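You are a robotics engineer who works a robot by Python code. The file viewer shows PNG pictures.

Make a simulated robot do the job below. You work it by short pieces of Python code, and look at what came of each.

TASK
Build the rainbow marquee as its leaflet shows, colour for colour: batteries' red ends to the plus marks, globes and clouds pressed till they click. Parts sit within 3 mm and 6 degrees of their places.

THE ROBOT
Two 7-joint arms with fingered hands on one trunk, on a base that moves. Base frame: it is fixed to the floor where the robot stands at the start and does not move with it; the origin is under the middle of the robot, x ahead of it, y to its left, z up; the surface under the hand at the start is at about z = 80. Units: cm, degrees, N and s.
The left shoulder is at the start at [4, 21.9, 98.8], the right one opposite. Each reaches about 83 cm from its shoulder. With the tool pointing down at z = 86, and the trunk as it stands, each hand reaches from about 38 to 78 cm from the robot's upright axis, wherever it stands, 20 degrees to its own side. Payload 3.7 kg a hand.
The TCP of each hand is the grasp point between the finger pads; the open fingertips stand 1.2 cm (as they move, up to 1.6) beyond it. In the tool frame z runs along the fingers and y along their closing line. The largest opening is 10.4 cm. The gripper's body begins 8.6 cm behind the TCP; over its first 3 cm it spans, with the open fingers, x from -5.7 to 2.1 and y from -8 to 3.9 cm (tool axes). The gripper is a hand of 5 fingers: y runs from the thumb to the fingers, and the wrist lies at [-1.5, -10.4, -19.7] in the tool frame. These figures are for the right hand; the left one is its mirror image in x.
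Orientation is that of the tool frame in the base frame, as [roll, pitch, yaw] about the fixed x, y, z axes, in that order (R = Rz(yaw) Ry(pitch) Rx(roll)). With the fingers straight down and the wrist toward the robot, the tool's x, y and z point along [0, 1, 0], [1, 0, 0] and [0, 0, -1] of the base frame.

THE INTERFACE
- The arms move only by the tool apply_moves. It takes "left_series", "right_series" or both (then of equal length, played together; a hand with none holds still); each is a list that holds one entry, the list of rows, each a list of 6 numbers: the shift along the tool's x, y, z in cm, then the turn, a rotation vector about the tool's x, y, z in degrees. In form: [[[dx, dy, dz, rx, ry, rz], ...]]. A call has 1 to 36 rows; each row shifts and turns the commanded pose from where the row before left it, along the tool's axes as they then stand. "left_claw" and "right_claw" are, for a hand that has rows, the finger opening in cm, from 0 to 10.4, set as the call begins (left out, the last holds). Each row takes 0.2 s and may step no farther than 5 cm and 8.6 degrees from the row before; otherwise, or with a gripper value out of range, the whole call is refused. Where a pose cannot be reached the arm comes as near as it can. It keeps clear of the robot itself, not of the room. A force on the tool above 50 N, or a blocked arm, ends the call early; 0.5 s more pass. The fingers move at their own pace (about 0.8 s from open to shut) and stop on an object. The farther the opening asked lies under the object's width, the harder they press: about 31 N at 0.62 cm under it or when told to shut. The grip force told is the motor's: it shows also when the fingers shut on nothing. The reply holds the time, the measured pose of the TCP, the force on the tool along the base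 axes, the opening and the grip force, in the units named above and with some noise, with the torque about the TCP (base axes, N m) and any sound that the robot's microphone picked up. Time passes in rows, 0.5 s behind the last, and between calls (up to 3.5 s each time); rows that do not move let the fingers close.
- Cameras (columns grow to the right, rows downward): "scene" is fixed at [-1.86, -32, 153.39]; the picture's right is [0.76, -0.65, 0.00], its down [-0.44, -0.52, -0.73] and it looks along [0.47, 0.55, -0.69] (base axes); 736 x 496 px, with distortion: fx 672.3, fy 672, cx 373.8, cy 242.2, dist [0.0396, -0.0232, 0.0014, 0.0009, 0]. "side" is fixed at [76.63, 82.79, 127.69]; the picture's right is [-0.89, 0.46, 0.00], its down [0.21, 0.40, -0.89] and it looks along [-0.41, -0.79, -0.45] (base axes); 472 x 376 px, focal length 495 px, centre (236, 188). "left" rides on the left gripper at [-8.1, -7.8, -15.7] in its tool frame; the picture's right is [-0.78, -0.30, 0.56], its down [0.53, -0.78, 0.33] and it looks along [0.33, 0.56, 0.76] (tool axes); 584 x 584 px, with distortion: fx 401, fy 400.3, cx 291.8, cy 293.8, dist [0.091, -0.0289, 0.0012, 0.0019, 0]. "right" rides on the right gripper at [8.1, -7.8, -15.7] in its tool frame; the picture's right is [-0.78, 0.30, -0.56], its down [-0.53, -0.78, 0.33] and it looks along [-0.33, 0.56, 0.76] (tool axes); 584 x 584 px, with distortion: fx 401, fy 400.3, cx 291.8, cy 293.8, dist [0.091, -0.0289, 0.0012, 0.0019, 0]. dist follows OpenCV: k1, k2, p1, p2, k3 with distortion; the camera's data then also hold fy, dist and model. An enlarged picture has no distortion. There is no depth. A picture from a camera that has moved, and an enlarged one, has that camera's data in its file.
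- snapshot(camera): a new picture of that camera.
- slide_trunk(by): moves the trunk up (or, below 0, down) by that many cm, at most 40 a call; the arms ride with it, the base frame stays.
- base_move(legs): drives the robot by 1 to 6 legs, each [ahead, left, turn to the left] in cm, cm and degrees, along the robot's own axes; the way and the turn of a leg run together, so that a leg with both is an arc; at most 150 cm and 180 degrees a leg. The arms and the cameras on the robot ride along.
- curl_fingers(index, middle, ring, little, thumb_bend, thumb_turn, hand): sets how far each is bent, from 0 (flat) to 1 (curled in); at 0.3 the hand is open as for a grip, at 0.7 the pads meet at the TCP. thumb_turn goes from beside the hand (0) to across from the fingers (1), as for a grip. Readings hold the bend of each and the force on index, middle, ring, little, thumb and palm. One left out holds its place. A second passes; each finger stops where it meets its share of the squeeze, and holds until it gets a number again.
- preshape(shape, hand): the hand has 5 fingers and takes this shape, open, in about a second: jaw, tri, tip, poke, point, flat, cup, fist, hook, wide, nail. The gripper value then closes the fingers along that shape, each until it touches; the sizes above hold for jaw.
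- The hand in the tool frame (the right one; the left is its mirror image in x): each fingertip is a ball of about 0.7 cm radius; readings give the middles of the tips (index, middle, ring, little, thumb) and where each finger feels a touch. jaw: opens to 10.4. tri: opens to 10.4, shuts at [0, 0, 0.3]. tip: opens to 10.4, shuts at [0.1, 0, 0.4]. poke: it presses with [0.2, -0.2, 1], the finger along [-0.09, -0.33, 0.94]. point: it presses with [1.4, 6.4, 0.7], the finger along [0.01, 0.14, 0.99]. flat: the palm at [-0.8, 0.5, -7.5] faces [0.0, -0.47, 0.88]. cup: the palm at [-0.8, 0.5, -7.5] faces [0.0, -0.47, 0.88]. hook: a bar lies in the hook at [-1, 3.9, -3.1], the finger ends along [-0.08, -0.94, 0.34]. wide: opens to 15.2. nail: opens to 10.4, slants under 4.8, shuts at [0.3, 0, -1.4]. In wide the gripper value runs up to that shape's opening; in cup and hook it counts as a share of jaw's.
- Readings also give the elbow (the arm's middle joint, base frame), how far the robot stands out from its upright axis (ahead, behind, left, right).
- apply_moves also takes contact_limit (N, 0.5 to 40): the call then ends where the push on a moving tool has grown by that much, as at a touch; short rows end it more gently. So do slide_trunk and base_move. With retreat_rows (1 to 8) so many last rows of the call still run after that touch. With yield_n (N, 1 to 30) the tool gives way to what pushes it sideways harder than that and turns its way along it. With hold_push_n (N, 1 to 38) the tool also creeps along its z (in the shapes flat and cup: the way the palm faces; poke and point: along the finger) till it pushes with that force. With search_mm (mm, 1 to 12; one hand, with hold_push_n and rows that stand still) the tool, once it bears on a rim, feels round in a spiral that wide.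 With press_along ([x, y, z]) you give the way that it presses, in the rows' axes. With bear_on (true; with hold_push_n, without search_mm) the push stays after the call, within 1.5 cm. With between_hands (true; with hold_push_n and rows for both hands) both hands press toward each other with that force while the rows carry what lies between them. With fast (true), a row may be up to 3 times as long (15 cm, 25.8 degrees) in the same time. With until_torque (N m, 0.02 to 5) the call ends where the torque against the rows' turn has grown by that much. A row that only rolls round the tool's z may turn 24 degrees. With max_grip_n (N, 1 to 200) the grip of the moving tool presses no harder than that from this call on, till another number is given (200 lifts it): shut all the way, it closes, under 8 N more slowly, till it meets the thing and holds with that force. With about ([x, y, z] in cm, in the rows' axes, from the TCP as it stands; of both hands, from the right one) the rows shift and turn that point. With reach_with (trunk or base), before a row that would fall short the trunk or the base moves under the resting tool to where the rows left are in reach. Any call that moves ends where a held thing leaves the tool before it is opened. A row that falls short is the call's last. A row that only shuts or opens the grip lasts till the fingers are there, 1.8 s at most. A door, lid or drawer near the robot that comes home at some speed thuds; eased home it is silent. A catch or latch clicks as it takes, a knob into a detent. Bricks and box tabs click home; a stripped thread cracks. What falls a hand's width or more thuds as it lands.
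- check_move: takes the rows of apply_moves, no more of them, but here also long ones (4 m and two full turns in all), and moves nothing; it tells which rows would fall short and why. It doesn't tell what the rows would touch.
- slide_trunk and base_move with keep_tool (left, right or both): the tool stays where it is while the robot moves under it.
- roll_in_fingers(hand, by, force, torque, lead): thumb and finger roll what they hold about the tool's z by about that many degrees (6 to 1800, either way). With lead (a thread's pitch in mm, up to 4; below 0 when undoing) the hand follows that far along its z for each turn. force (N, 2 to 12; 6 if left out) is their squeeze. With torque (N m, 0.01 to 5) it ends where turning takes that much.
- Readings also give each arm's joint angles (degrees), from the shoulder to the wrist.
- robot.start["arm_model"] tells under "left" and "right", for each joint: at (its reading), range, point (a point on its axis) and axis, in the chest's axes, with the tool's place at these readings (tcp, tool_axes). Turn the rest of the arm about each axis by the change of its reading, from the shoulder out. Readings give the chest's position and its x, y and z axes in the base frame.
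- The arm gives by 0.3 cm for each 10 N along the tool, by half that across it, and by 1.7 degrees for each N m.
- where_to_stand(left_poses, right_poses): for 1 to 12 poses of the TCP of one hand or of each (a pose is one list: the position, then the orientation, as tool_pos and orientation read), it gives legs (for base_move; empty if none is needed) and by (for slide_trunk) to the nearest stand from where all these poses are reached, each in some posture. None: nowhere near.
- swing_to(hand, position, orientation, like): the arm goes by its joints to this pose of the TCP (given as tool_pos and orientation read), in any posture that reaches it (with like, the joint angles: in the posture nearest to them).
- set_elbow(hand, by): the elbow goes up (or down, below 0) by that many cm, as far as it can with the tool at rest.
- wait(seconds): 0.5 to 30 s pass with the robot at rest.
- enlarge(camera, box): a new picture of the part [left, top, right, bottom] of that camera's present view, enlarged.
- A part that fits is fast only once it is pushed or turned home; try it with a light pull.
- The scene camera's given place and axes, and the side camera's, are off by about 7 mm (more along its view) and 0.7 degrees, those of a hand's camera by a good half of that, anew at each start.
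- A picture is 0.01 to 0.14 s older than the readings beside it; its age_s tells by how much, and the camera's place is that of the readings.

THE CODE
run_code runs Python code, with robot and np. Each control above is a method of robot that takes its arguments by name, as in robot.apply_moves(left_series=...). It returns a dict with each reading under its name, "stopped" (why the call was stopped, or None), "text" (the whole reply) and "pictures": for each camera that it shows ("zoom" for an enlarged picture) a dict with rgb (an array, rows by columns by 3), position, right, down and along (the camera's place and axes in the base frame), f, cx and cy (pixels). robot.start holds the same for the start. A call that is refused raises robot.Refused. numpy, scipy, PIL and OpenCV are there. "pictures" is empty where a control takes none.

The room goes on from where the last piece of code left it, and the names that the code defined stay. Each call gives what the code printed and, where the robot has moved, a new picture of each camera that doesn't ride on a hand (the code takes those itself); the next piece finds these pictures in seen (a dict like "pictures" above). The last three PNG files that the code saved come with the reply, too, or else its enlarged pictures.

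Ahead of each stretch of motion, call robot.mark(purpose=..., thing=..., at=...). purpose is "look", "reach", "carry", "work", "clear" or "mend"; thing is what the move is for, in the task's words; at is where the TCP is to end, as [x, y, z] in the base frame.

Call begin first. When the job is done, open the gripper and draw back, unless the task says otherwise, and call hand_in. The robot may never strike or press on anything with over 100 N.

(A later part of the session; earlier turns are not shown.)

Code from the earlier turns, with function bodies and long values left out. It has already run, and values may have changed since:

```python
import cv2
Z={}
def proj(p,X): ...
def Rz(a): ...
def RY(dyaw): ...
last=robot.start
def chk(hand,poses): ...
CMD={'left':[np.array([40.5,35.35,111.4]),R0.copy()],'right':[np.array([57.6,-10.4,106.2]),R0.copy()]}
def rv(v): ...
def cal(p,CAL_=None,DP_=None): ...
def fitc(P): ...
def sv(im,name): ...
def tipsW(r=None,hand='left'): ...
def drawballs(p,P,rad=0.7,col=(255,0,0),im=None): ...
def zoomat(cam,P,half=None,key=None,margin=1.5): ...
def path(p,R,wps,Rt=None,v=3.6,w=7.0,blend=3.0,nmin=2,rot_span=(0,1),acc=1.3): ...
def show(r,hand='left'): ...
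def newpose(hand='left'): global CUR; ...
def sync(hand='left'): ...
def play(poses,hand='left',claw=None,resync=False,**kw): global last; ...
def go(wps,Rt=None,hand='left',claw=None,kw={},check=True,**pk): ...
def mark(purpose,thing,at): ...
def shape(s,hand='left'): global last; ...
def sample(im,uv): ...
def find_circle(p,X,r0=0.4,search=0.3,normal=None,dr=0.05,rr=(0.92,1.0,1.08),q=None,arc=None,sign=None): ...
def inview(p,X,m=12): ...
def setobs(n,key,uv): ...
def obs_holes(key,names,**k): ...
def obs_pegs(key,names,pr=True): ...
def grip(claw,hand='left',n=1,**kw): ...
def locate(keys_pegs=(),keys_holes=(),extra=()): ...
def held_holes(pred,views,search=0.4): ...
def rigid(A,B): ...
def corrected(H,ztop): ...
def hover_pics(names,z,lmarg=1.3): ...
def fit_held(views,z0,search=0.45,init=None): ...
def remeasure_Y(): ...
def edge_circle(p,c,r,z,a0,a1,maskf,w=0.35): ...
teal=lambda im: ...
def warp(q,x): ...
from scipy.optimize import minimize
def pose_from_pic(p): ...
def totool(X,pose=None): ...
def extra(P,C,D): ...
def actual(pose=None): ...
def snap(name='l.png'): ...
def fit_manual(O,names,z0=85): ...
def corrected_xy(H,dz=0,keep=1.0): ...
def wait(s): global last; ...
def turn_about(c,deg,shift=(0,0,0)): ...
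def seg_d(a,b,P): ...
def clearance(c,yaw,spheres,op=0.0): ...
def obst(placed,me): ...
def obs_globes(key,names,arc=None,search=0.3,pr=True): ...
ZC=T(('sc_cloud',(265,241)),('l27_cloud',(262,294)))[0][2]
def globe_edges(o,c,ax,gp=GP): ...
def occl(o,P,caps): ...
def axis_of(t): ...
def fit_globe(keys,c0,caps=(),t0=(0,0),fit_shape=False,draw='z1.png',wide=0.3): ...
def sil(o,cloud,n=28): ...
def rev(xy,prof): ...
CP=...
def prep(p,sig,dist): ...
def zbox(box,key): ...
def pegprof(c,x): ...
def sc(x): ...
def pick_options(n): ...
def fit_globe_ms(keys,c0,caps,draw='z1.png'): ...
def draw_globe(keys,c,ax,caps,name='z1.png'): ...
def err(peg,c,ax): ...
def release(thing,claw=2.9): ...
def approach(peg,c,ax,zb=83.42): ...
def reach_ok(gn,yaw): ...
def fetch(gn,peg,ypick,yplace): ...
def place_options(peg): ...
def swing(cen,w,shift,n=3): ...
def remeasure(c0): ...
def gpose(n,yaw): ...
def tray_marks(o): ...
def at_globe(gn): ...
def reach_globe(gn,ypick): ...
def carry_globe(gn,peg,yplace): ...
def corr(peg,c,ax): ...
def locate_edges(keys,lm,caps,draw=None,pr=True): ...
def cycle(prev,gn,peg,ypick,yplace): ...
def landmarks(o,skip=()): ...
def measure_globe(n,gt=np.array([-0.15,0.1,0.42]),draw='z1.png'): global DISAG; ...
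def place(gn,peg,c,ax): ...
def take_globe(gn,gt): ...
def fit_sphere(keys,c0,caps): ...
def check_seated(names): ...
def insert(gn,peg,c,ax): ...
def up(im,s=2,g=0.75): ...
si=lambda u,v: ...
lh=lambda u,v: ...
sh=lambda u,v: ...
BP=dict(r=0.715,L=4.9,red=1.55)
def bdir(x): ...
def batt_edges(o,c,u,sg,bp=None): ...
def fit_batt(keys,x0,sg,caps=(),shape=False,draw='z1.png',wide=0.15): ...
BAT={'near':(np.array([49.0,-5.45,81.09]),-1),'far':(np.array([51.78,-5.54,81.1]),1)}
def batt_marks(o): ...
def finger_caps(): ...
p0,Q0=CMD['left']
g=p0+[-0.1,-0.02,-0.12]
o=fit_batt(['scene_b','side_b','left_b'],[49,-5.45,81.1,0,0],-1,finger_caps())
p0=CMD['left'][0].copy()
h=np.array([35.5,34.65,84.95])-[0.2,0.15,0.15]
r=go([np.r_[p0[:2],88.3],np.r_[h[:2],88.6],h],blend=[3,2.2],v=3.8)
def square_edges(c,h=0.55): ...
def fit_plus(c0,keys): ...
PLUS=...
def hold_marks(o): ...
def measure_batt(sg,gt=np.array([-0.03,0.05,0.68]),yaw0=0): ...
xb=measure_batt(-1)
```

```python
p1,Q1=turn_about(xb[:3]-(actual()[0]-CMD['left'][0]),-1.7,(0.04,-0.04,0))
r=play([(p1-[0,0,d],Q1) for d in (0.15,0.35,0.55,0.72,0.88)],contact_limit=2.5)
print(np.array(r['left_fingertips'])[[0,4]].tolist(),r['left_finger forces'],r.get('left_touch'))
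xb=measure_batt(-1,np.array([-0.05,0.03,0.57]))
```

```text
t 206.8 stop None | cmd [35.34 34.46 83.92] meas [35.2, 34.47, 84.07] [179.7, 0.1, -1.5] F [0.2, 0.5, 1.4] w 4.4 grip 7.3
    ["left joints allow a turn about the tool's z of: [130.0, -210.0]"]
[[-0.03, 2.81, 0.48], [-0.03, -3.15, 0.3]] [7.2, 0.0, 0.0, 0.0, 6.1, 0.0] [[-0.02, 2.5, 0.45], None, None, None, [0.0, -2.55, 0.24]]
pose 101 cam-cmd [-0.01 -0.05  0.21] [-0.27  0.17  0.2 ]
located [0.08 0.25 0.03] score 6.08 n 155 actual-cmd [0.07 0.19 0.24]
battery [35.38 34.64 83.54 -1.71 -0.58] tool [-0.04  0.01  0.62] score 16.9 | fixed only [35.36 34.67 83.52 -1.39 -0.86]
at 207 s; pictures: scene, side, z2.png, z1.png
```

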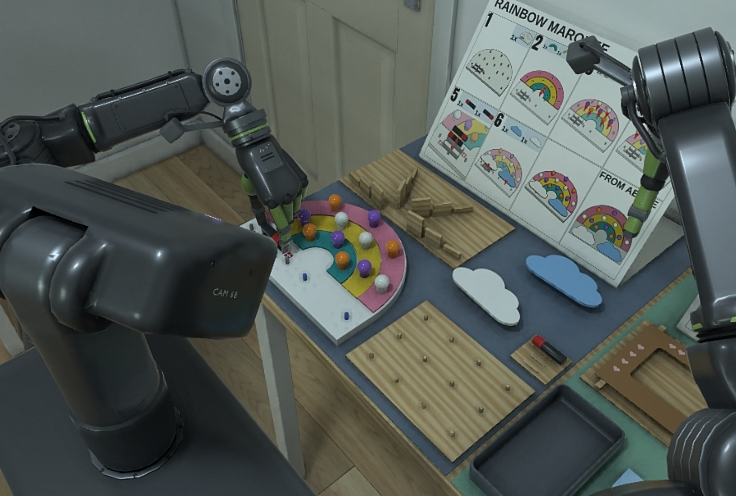

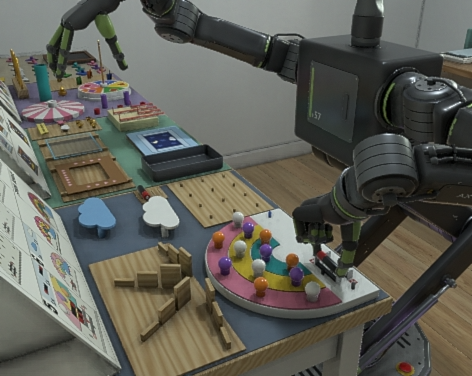

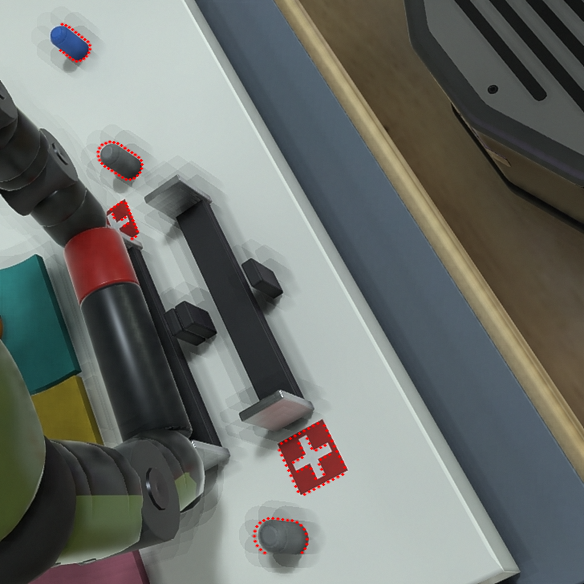

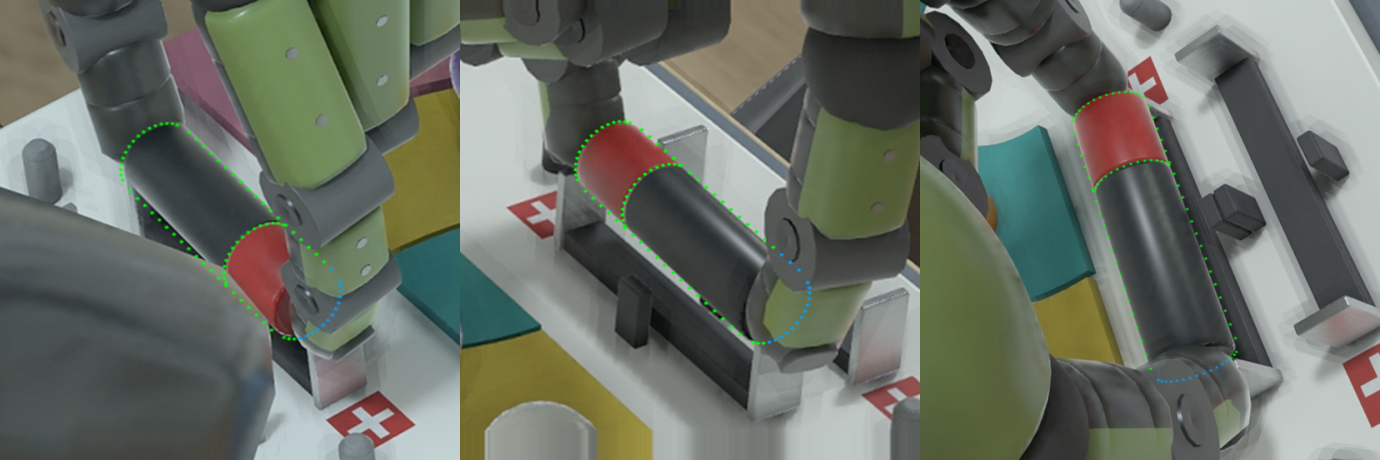

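```python
p0,Q0=CMD['left']
mark('clear','battery',p0+[0,0,4])
r=play([(p0+[0.05,0,0.12],Q0)]*3,claw=5.8)
print(np.array(r['left_fingertips'])[[0,4]].tolist(),r['left_finger forces'])
xb=measure_batt(-1,np.array([0,0.03,1.5]))
```

```text
t 207.9 stop None | cmd [35.39 34.46 84.04] meas [35.25, 34.46, 84.11] [179.8, 0.2, -1.5] F [-0.4, -0.5, 0.2] w 5.84 grip 0.3
    ["left joints allow a turn about the tool's z of: [130.0, -210.0]"]
[[0.04, 3.68, 0.4], [0.01, -3.72, 0.37]] [0.1, 0.0, 0.0, 0.0, 0.0, 0.0]
pose 102 cam-cmd [-0.05 -0.06  0.17] [-0.18  0.25  0.13]
located [0.08 0.29 0.02] score 6.2 n 165 actual-cmd [0.03 0.24 0.19]
battery [35.41 34.58 83.25 -2.3   1.66] tool [-0.    0.11  0.98] score 18.8 | fixed only [35.42 34.61 83.25 -1.8   1.06]
at 208 s; pictures: scene, side, z2.png, z1.png
```

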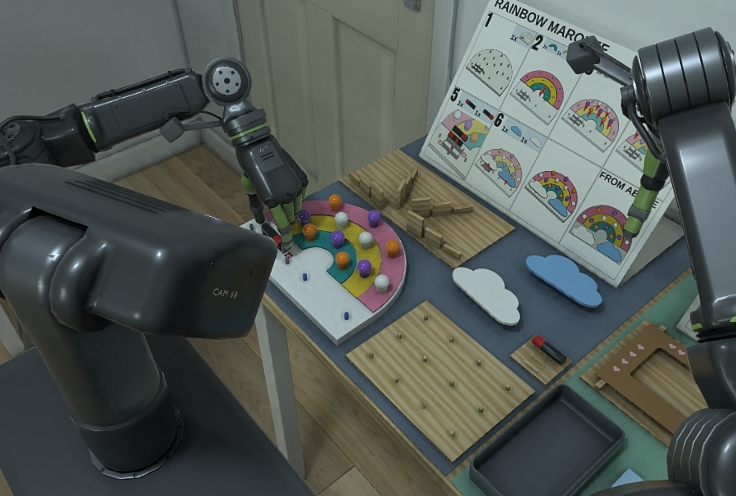

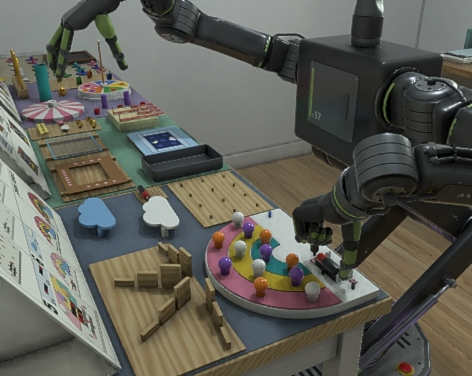

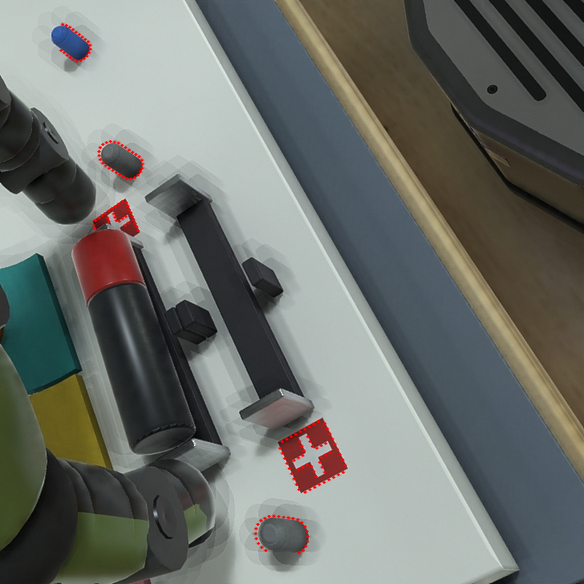

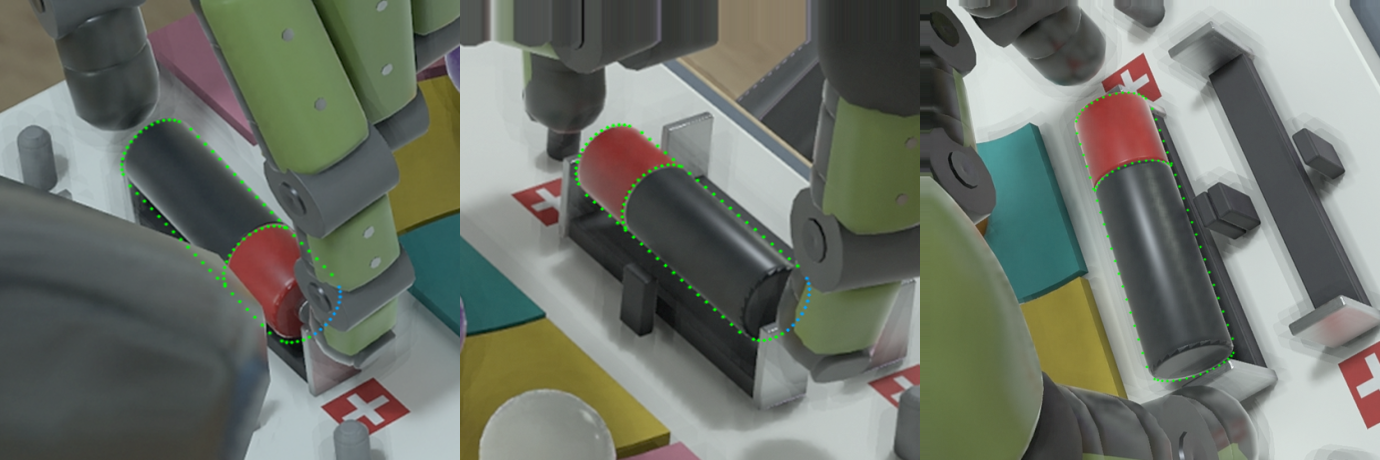

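```python
p0,Q0=CMD['left']; Q1=RY(-90)
up1=p0+[0.03,-0.05,1.35]
mark('work','battery',up1-[0,0,0.9])
r=play([(p0+[0,0,0.7],Q0),(up1,Q1)])
r=play([(up1,Q1),(up1-[0,0,0.05],Q1)]+[(up1-[0,0,d],Q1) for d in (0.25,0.5,0.75,1.0,1.2,1.4)],claw=1.5,contact_limit=10)
print(np.array(r['left_fingertips'])[[0,4]].tolist(),r['left_finger forces'],r.get('left_touch'))
xb=measure_batt(-1,np.array([0,0.03,1.85]))
```

```text
t 208.6 stop None | cmd [35.42 34.41 85.39] meas [35.5, 34.39, 85.54] [-179.9, -0.1, 0.2] F [1.2, 0.4, -0.7] w 5.81 grip 0.1
    ["left joints allow a turn about the tool's z of: [130.0, -140.0]"]
t 211.3 stop None | cmd [35.42 34.41 83.99] meas [35.48, 34.24, 84.4] [-180.0, -0.2, 0.2] F [0.2, 1.8, 7.3] w 1.63 grip 0.1
    ["left joints allow a turn about the tool's z of: [130.0, -140.0]", 'heard: snap']
[[-0.02, 1.43, 0.36], [0.0, -1.61, 0.25]] [2.7, 0.0, 0.0, 0.0, 4.6, 0.1] [[-0.31, 1.52, 1.13], None, None, None, [-0.08, -1.84, 1.26]]
pose 104 cam-cmd [ 0.12 -0.09  0.6 ] [-0.04 -0.19 -0.12]
located [0.1  0.26 0.03] score 6.21 n 175 actual-cmd [0.21 0.17 0.64]
battery [35.42 34.59 82.68 -0.74 -0.57] tool [-0.22 -0.01  1.94] score 13.0 | fixed only [35.47 34.64 82.7  -1.28 -0.25]
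at 211 s; pictures: scene, side, z2.png, z1.png
```

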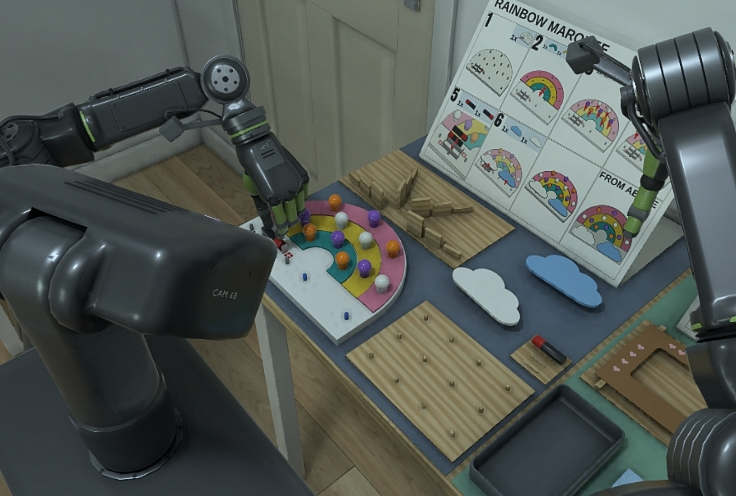

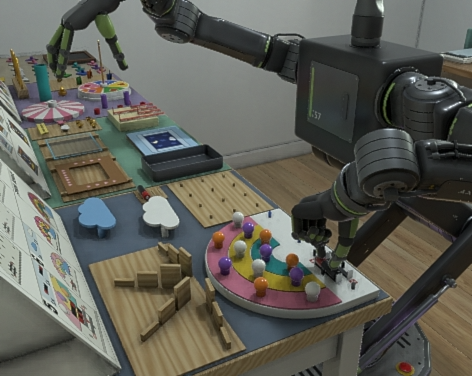

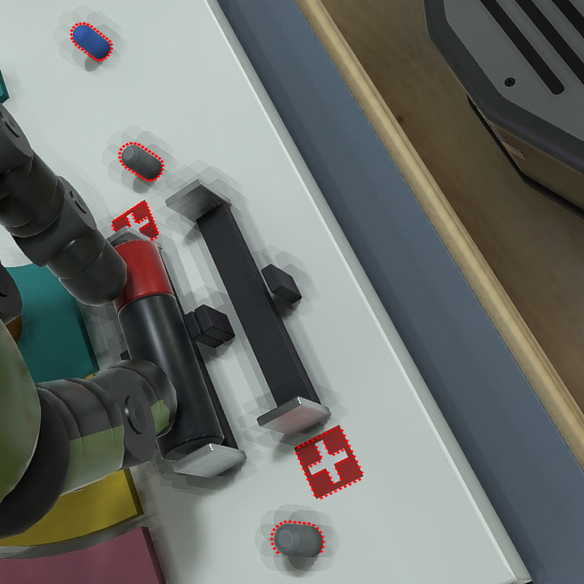

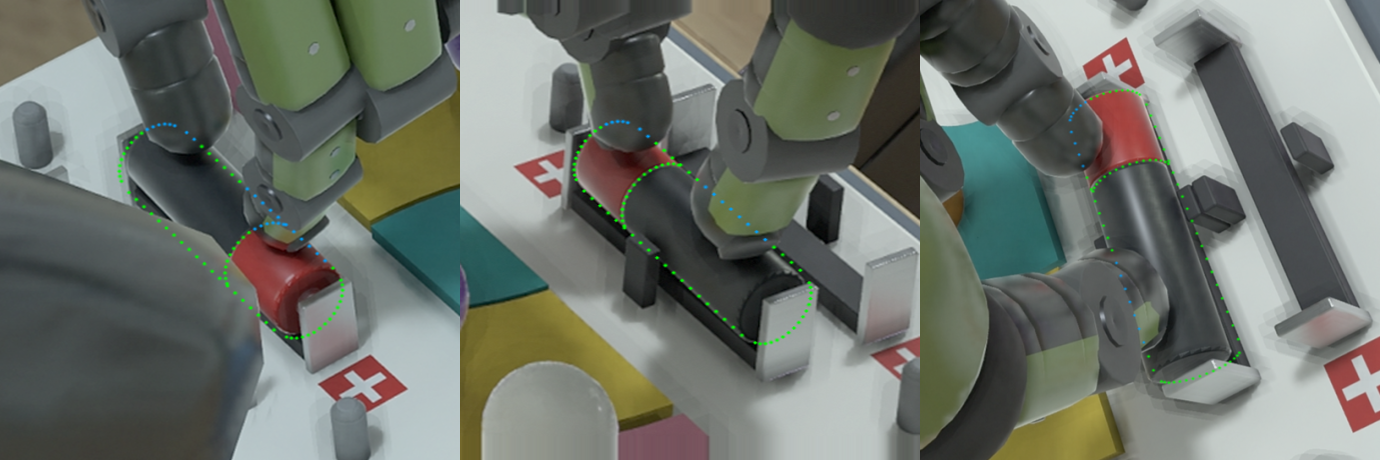

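```python
Qb=rv([0,20,0])@RY(-90)
gA=np.array([51.78,-5.6,81.1])-Qb@np.array([0,0,0.62]); print(gA)
g=gA-[0.25,0.2,0.1]; p0=CMD['left'][0].copy()
mark('reach','battery',g)
r=go([np.r_[p0[:2],89.2],np.r_[g[:2],88.5],g+[0,0,2.6]],Qb,claw=5.3,blend=[2.6,2.6],rot_span=(0.15,0.85),v=4)
print(np.array(r['left_fingertips'])[[0,4]].tolist())
p=snap()
F=tipsW()[[0,4]]
for i,c in enumerate(('scene','side')):
    p=zoomat(c,np.vstack([F,[51.8,-5.5,81],[51.8,0,82]]),margin=2.5,key=c+'_b'); sv(p['rgb'],f'z{i+2}.png')
```

```text
[51.99 -5.6  81.68]
t 215.5 stop None | cmd [51.74 -5.8  84.18] meas [51.75, -5.83, 84.32] [-179.9, 19.8, -0.1] F [0.0, -0.7, -0.1] w 5.43 grip 0.1
    ["left joints allow a turn about the tool's z of: [10.0, -100.0]"]
[[-0.02, 3.45, 0.38], [0.0, -3.57, 0.3]]
pose 105 cam-cmd [-0.02 -0.19  0.31] [-0.02 -0.19 -0.06]
at 216 s; pictures: scene, side, l.png, z2.png, z3.png
```

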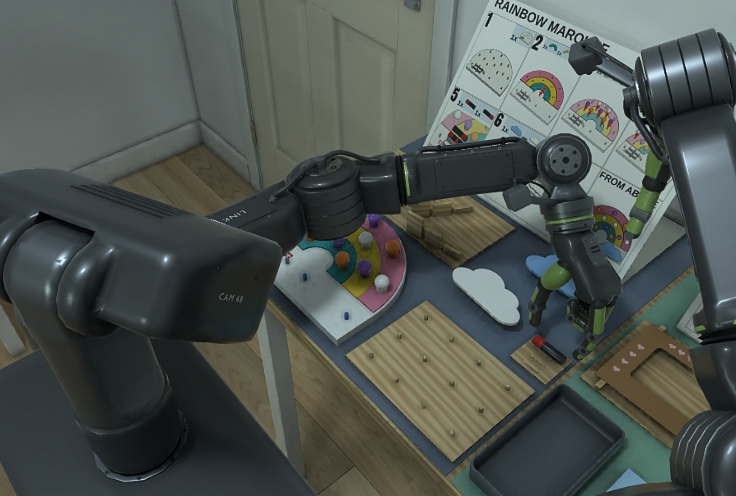

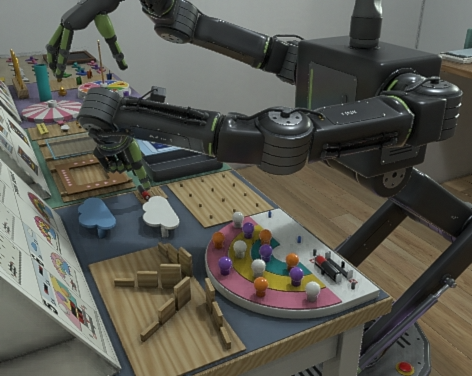

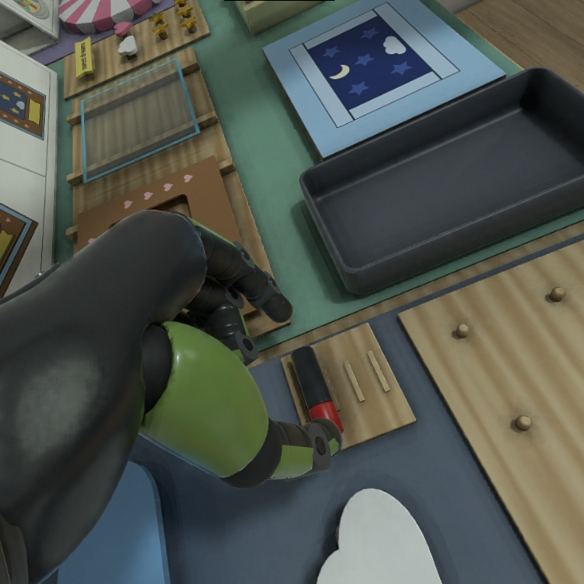

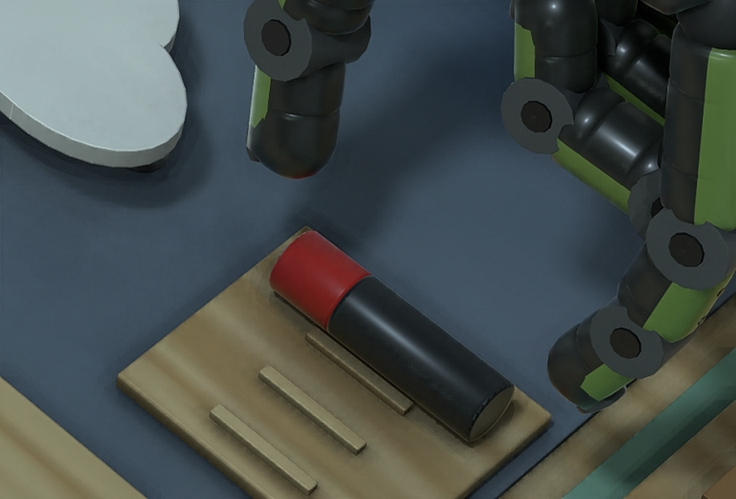

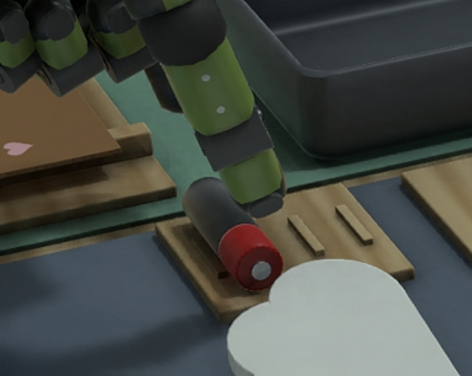

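```python
S=40
def cloud_mask(p,x0,x1,y0,y1,z,which):
    xs=np.arange(x1,x0,-1/S); ys=np.arange(y1,y0,-1/S); X,Y=np.meshgrid(xs,ys,indexing='ij')
    im=sample(p['rgb'].astype(float),proj(cal(p),np.c_[X.ravel(),Y.ravel(),np.full(X.size,z)])).reshape(X.shape+(3,))
    seed=(52,6) if which=='white' else (62.5,1); i=int((x1-seed[0])*S); j=int((y1-seed[1])*S); ref=im[i-20:i+20,j-20:j+20].mean((0,1))
    m=(np.linalg.norm(im-ref,axis=2)<(42 if which=='white' else 30)).astype(np.uint8)
    m=cv2.morphologyEx(m,cv2.MORPH_OPEN,np.ones((5,5),np.uint8)); n,lab=cv2.connectedComponents(m)
    return (lab==lab[i,j]).astype(np.uint8),im
OUT={}; ims=[]
for which,box in (('white',(48,57,-2,14)),('blue',(59,68,-7.5,8.5))):
    m1,i1=cloud_mask(Z['sc_cloud'],*box,ZC,which); m2,i2=cloud_mask(Z['si_cloud'],*box,ZC,which); m=m1&m2
    cs,_=cv2.findContours(m,cv2.RETR_EXTERNAL,cv2.CHAIN_APPROX_NONE); c=max(cs,key=len)[:,0]
    OUT[which]=np.c_[box[1]-c[:,1]/S,box[3]-c[:,0]/S]
    ims.append(np.hstack([cv2.drawContours(np.ascontiguousarray(i.astype(np.uint8)),[c],-1,(255,0,0),1) for i in (i1,i2)]))
sv(np.vstack(ims),'z1.png')
CL={}
for which,P in OUT.items():
    c=P.mean(0); sel=P[(P[:,0]<c[0]-1)&(np.abs(P[:,1]-c[1])<3.0)]; k=np.polyfit(sel[:,1],sel[:,0],1); yaw=-np.degrees(np.arctan(k[0]))
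    R=Rz(yaw)[:2,:2]; L=P@R; x0=(sel@R)[:,0].mean(); yc=(L[:,1].max()+L[:,1].min())/2
    CL[which]=(R@[x0,yc],yaw,L-[x0,yc]); L=CL[which][2]
    print(which,'origin',CL[which][0],'yaw',yaw,'len',np.ptp(L[:,1]),'wid',L[:,0].max(),'ends at x',L[L[:,1]>L[:,1].max()-0.03,0].mean(),L[L[:,1]<L[:,1].min()+0.03,0].mean(),'ZC',ZC)
    print([(y,round(L[(np.abs(L[:,1]-y)<0.05),0].max(),2)) for y in np.arange(-5.5,5.6,0.5)])
a=zoomat('side',[[52,10.5,81],[62,5.5,81]],margin=2.0,key='si_legs'); sv(up(a['rgb'],2),'z2.png')
```

```text
white origin [49.88  6.03] yaw -4.201601679960981 len 12.33288235169406 wid 5.745245861162452 ends at x 1.7487159390732876 1.6377509009320361 ZC 82.5783484545431
[(np.float64(-5.5), np.float64(2.93)), (np.float64(-5.0), np.float64(3.17)), (np.float64(-4.5), np.float64(3.33)), (np.float64(-4.0), np.float64(4.27)), (np.float64(-3.5), np.float64(4.61)), (np.float64(-3.0), np.float64(4.82)), (np.float64(-2.5), np.float64(4.92)), (np.float64(-2.0), np.float64(4.93)), (np.float64(-1.5), np.float64(4.87)), (np.float64(-1.0), np.float64(4.71)), (np.float64(-0.5), np.float64(5.02)), (np.float64(0.0), np.float64(5.36)), (np.float64(0.5), np.float64(5.57)), (np.float64(1.0), np.float64(5.71)), (np.float64(1.5), np.float64(5.73)), (np.float64(2.0), np.float64(5.72)), (np.float64(2.5), np.float64(5.63)), (np.float64(3.0), np.float64(5.44)), (np.float64(3.5), np.float64(5.18)), (np.float64(4.0), np.float64(4.64)), (np.float64(4.5), np.float64(3.35)), (np.float64(5.0), np.float64(3.19)), (np.float64(5.5), np.float64(2.93))]
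blue origin [60.48  0.57] yaw 2.620220461053996 len 12.316855428038126 wid 5.730908265931156 ends at x 1.6678414760654157 1.768420299918986 ZC 82.5783484545431
[(np.float64(-5.5), np.float64(2.9)), (np.float64(-5.0), np.float64(3.17)), (np.float64(-4.5), np.float64(3.32)), (np.float64(-4.0), np.float64(4.25)), (np.float64(-3.5), np.float64(4.59)), (np.float64(-3.0), np.float64(4.79)), (np.float64(-2.5), np.float64(4.89)), (np.float64(-2.0), np.float64(4.91)), (np.float64(-1.5), np.float64(4.84)), (np.float64(-1.0), np.float64(4.71)), (np.float64(-0.5), np.float64(5.01)), (np.float64(0.0), np.float64(5.35)), (np.float64(0.5), np.float64(5.58)), (np.float64(1.0), np.float64(5.7)), (np.float64(1.5), np.float64(5.72)), (np.float64(2.0), np.float64(5.72)), (np.float64(2.5), np.float64(5.59)), (np.float64(3.0), np.float64(5.44)), (np.float64(3.5), np.float64(5.14)), (np.float64(4.0), np.float64(4.63)), (np.float64(4.5), np.float64(3.33)), (np.float64(5.0), np.float64(3.16)), (np.float64(5.5), np.float64(2.9))]
at 216 s; pictures: z1.png, z2.png
```

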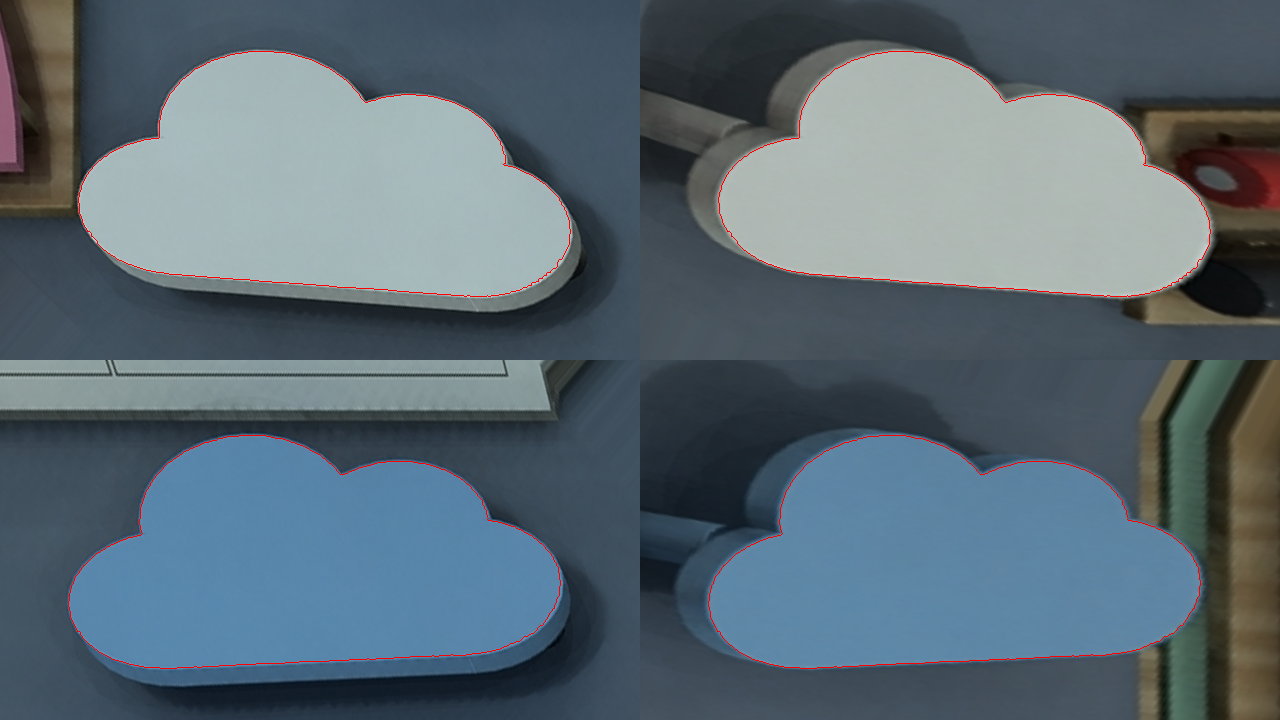

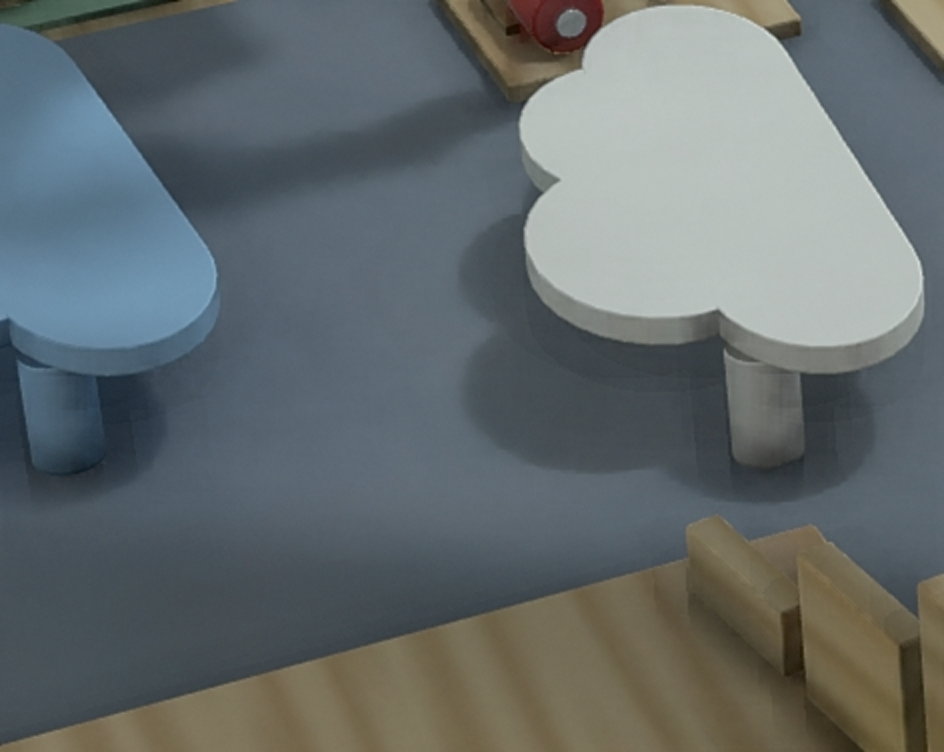

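```python
from scipy.ndimage import gaussian_filter1d
def outline(which):
    L=gaussian_filter1d(CL[which][2],3,axis=0,mode='wrap'); t=np.roll(L,-4,0)-np.roll(L,4,0); n=np.c_[t[:,1],-t[:,0]]; n/=np.linalg.norm(n,axis=1)[:,None]
    if ((L-L.mean(0))*n).sum()<0: n=-n
    return (L+0.03*n)[::8],n[::8]
OL,ON=outline('white'); TH=0.5
def cloud_edges(o,org,R,all_top=False):
    """org: top face origin (middle of the flat edge); R: rotation"""
    P=org+np.c_[OL,np.zeros(len(OL))]@R.T; N=np.c_[ON,np.zeros(len(ON))]@R.T; facing=((o-P)*N).sum(1)>0
    Pb=np.where(facing[:,None],P-TH*R[:,2],P)
    Tg=np.cross(R[:,2],N); n=np.cross(Tg,Pb-o); n/=np.linalg.norm(n,axis=1)[:,None]
    return Pb,n,facing,P
def cloud_pose0(which): return np.r_[CL[which][0],ZC],Rz(CL[which][1])
def marks2(o):
    P,N,f,_=cloud_edges(o,*cloud_pose0('white')); return batt_marks(o)+[('cloud',P[~f],N[~f])]
zbox([230,300,514,584],'lw'); locate_edges(['lw'],marks2,finger_caps(),draw='z1.png')
print(actual()[0],totool(BAT['far'][0]))
W=np.array([actual()[0]+actual()[1]@t for t in np.array(last['left_fingertips'])[[0,4]]]); print(W)
sv(np.hstack([cv2.resize(drawballs(Z['scene_b'],W),(557,376)),drawballs(Z['side_b'],W)]),'z3.png')
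```

```text
located [ 0.19  0.22 -0.02] score 5.59 n 94 actual-cmd [0.17 0.03 0.29]
[51.91 -5.77 84.48] [ 1.02 -0.24  3.22]
[[51.76 -9.22 84.13]
 [51.82 -2.2  84.19]]
at 216 s; pictures: z1.png, z3.png
```

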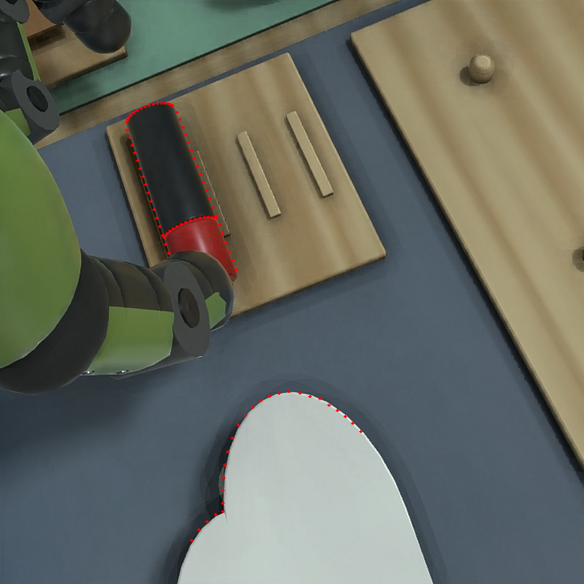

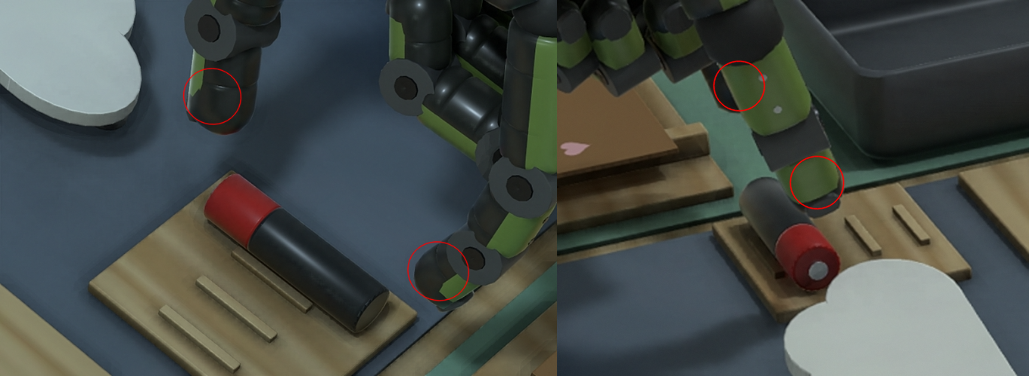

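```python
B=np.array([51.78,-5.54,81.1])
a=zoomat('scene',[B+[0,-4,0],B+[0,5,3]],margin=3,key='sc_b2'); b=zoomat('side',[B+[0,-4,0],B+[0,5,3]],margin=3,key='si_b2')
sv(a['rgb'],'a.png'); sv(b['rgb'],'b.png')
```

```text
at 216 s; pictures: a.png, b.png
```

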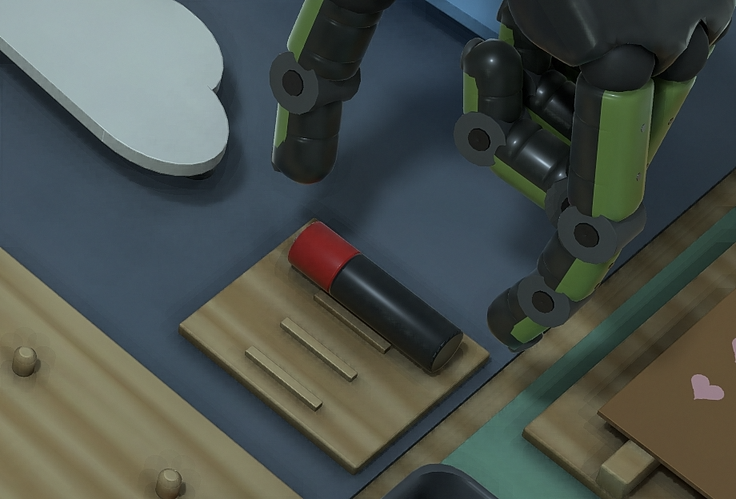

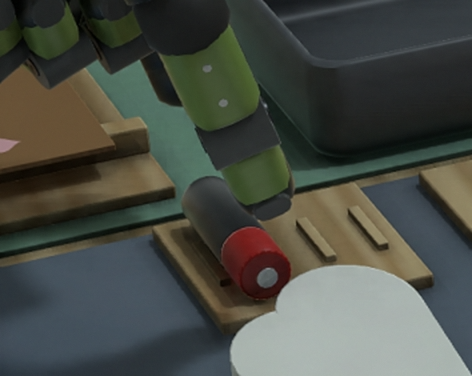

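```python
tg=np.array([51.82,-5.78,81.5])
mark('reach','battery',tg)
r=go([tg],kw=dict(contact_limit=2.5),v=0.7)
snap(None); zbox([250,220,510,480],'lw'); locate_edges(['lw'],marks2,finger_caps(),draw='z2.png')
p,R=actual(); print(p, totool(B)); F=np.array(last['left_fingertips']); print(p+F[[0,4]]@R.T)
a=zoomat('scene',[B+[0,-4,0],B+[0,5,3]],margin=3,key='sc_b2'); b=zoomat('side',[B+[0,-4,0],B+[0,5,3]],margin=3,key='si_b2')
sv(a['rgb'],'a.png'); sv(b['rgb'],'b.png')
```

```text
t 217.0 stop None | cmd [51.82 -5.78 81.5 ] meas [51.96, -5.81, 81.49] [-179.9, 19.9, -0.1] F [-1.0, -0.5, -0.2] w 5.46 grip 0.0
    ["left joints allow a turn about the tool's z of: [10.0, -100.0]"]
pose 106 cam-cmd [ 0.18 -0.04  0.18] [-0.01 -0.06 -0.09]
located [ 0.06  0.35 -0.03] score 4.84 n 78 actual-cmd [0.23 0.31 0.15]
[52.05 -5.47 81.65] [-0.07  0.07  0.61]
[[51.9  -8.92 81.3 ]
 [51.96 -1.9  81.37]]
at 217 s; pictures: scene, side, z2.png, a.png, b.png
```

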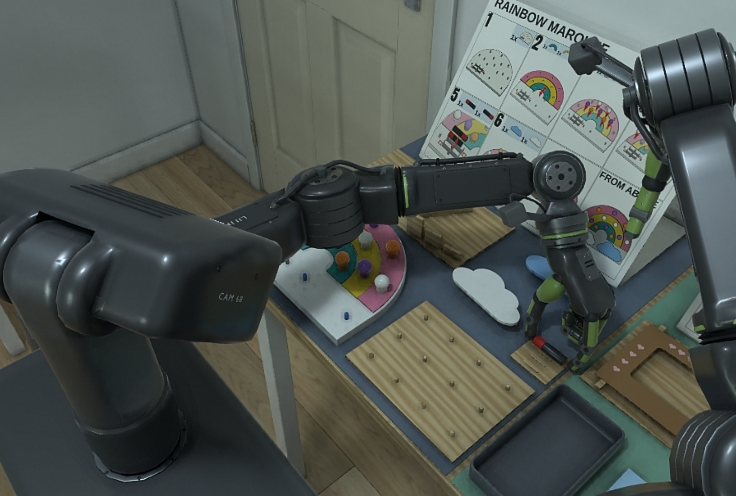

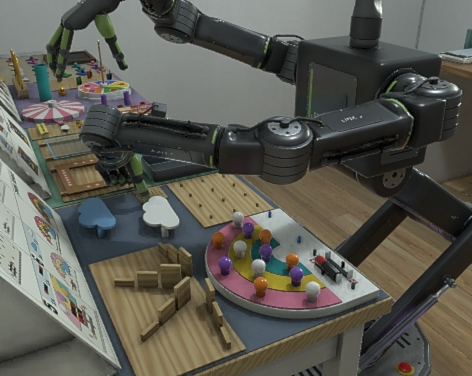

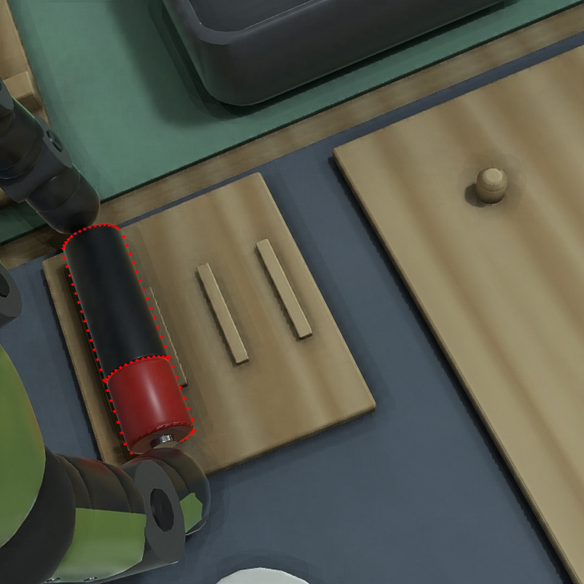

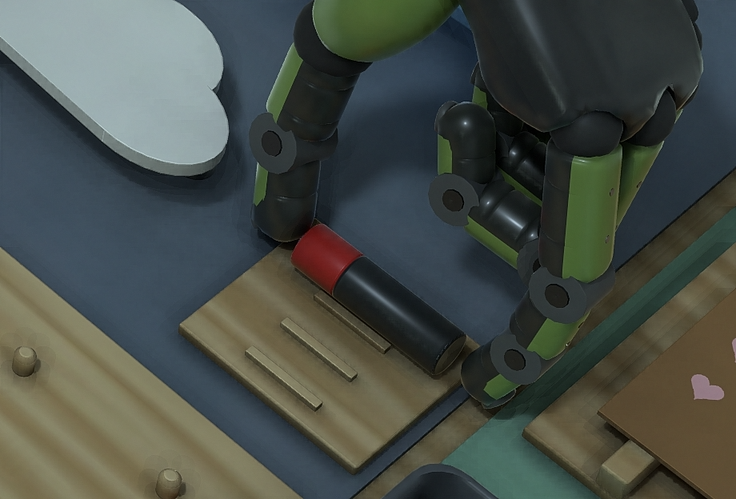

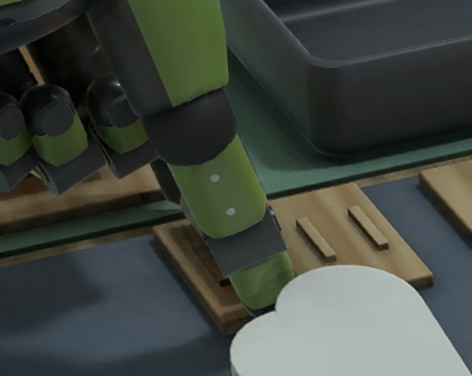

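```python
r=grip(0,max_grip_n=7)
```

```text
t 218.1 stop None | cmd [51.82 -5.78 81.5 ] meas [51.94, -5.84, 81.54] [-179.9, 19.9, -0.1] F [-0.3, -0.4, 0.5] w 4.32 grip 6.8
    ["left joints allow a turn about the tool's z of: [10.0, -100.0]"]
   tips [[-0.01, 2.76, 0.38], [0.83, -0.47, -5.11], [0.0, -3.05, 0.28]] [6.9, 0.0, 0.0, 0.0, 7.0, 0.1]
at 218 s; pictures: scene, side
```

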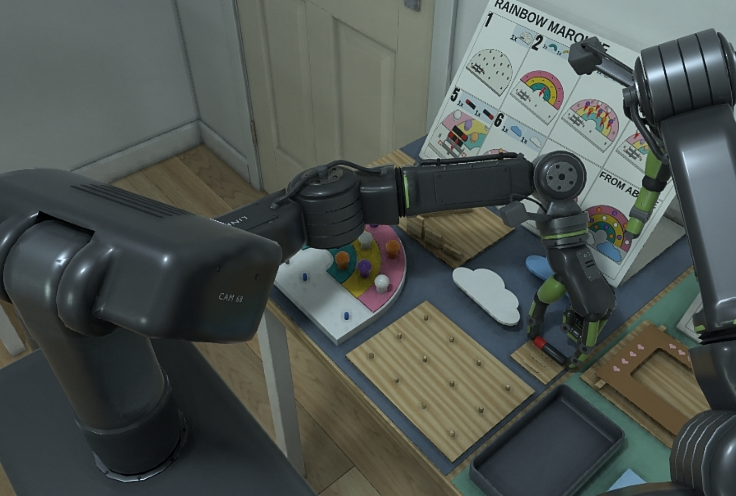

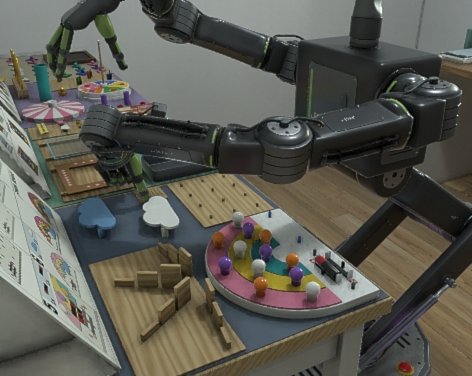

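```python
p0=CMD['left'][0].copy()
hov=np.array([33.36+0.03,34.48-0.05,84.95])-[0.2,0.15,0.15]
mark('carry','battery',hov)
wps=[p0+[0,-0.15,7.0],hov+[0,0,4.0],hov]
poses=path(*CMD['left'],wps,RY(-90),v=3.4,blend=[3.5,3.0],rot_span=(0.1,0.7))
print(len(poses)); print(np.round([p for p,_ in poses][:6],2)); c=chk('left',poses); print(c['text'][:300])
assert 'every row is in reach' in c['text']
r=play(poses)
bx=measure_batt(+1,gt=np.array([-0.05,-0.08,0.63]))
```

```text
18
[[51.82 -5.8  82.4 ]
 [51.82 -5.85 84.6 ]
 [51.4  -5.02 87.73]
 [50.06 -2.12 88.53]
 [48.64  0.94 88.55]
 [47.21  4.01 88.57]]
every row is in reach
left fingertips at the last pose, as now bent (base frame): [[33.2, 31.5, 84.5], [34.1, 34.7, 90.0], [35.7, 35.0, 90.8], [36.7, 35.1, 91.5], [33.2, 37.4, 84.6]]
t 222.9 stop None | cmd [33.19 34.28 84.8 ] meas [33.09, 34.12, 84.81] [179.8, 0.0, 0.1] F [-0.1, -0.4, -0.2] w 4.35 grip 7.4
    ["left joints allow a turn about the tool's z of: [130.0, -90.0]"]
pose 108 cam-cmd [-0.03 -0.08  0.11] [-0.24  0.    0.04]
located [ 0.08  0.28 -0.01] score 6.69 n 77 actual-cmd [0.05 0.2  0.11]
battery [33.1  34.4  84.38 -0.08  0.02] tool [-0.14  0.08  0.53] score 16.6 | fixed only [33.09 34.4  84.38 -0.1   0.01]
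at 223 s; pictures: scene, side, z2.png, z1.png
```

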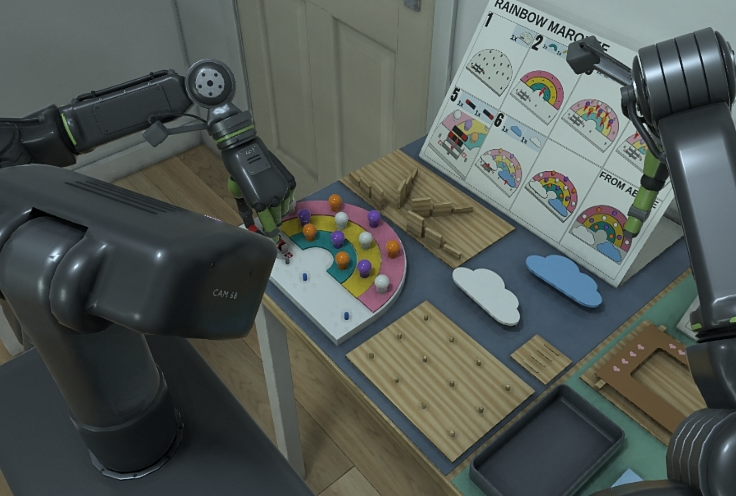

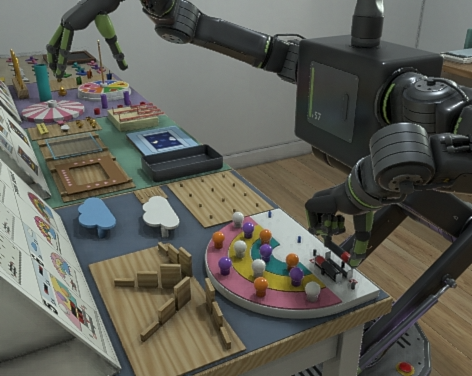

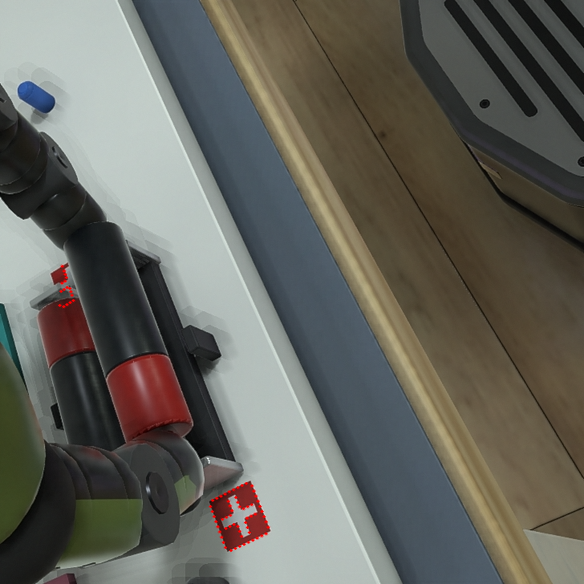

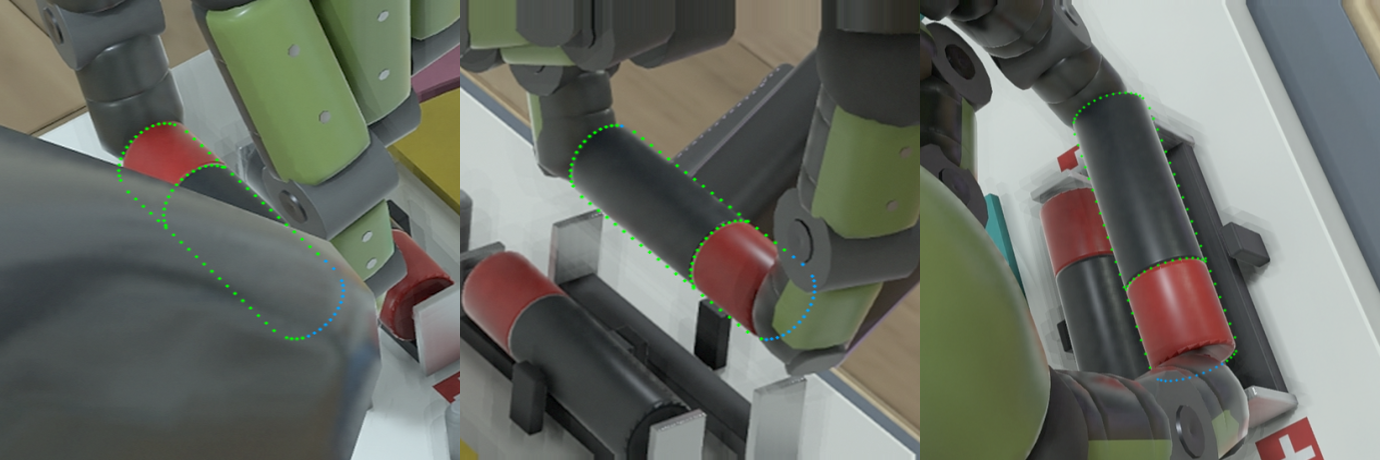

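```python
o=fit_batt(['side_b','left_b'],bx,+1,finger_caps(),wide=0.1); print(o[0],o[2],totool(o[0][:3]))
o2=fit_batt(['side_b','left_b'],np.r_[33.24,34.4,84.3,0,0],+1,finger_caps(),wide=0.06,draw='z3.png'); print(o2[0],o2[2],totool(o2[0][:3]))
sv(Z['left_b']['rgb'],'a.png')
print(BP, PLUS)
```

```text
[33.1  34.41 84.39 -0.24  0.11] 12.63053964835992 [-0.14  0.07  0.52]
[33.1  34.42 84.39 -0.27  0.12] 12.630511604484557 [-0.14  0.07  0.51]
{'r': 0.72, 'L': 4.78, 'red': 1.45} {'far': array([35.48, 30.94, 81.6 ,  0.54]), 'near': array([33.36, 38.15, 81.58,  0.55])}
at 223 s; pictures: z1.png, z3.png, a.png
```

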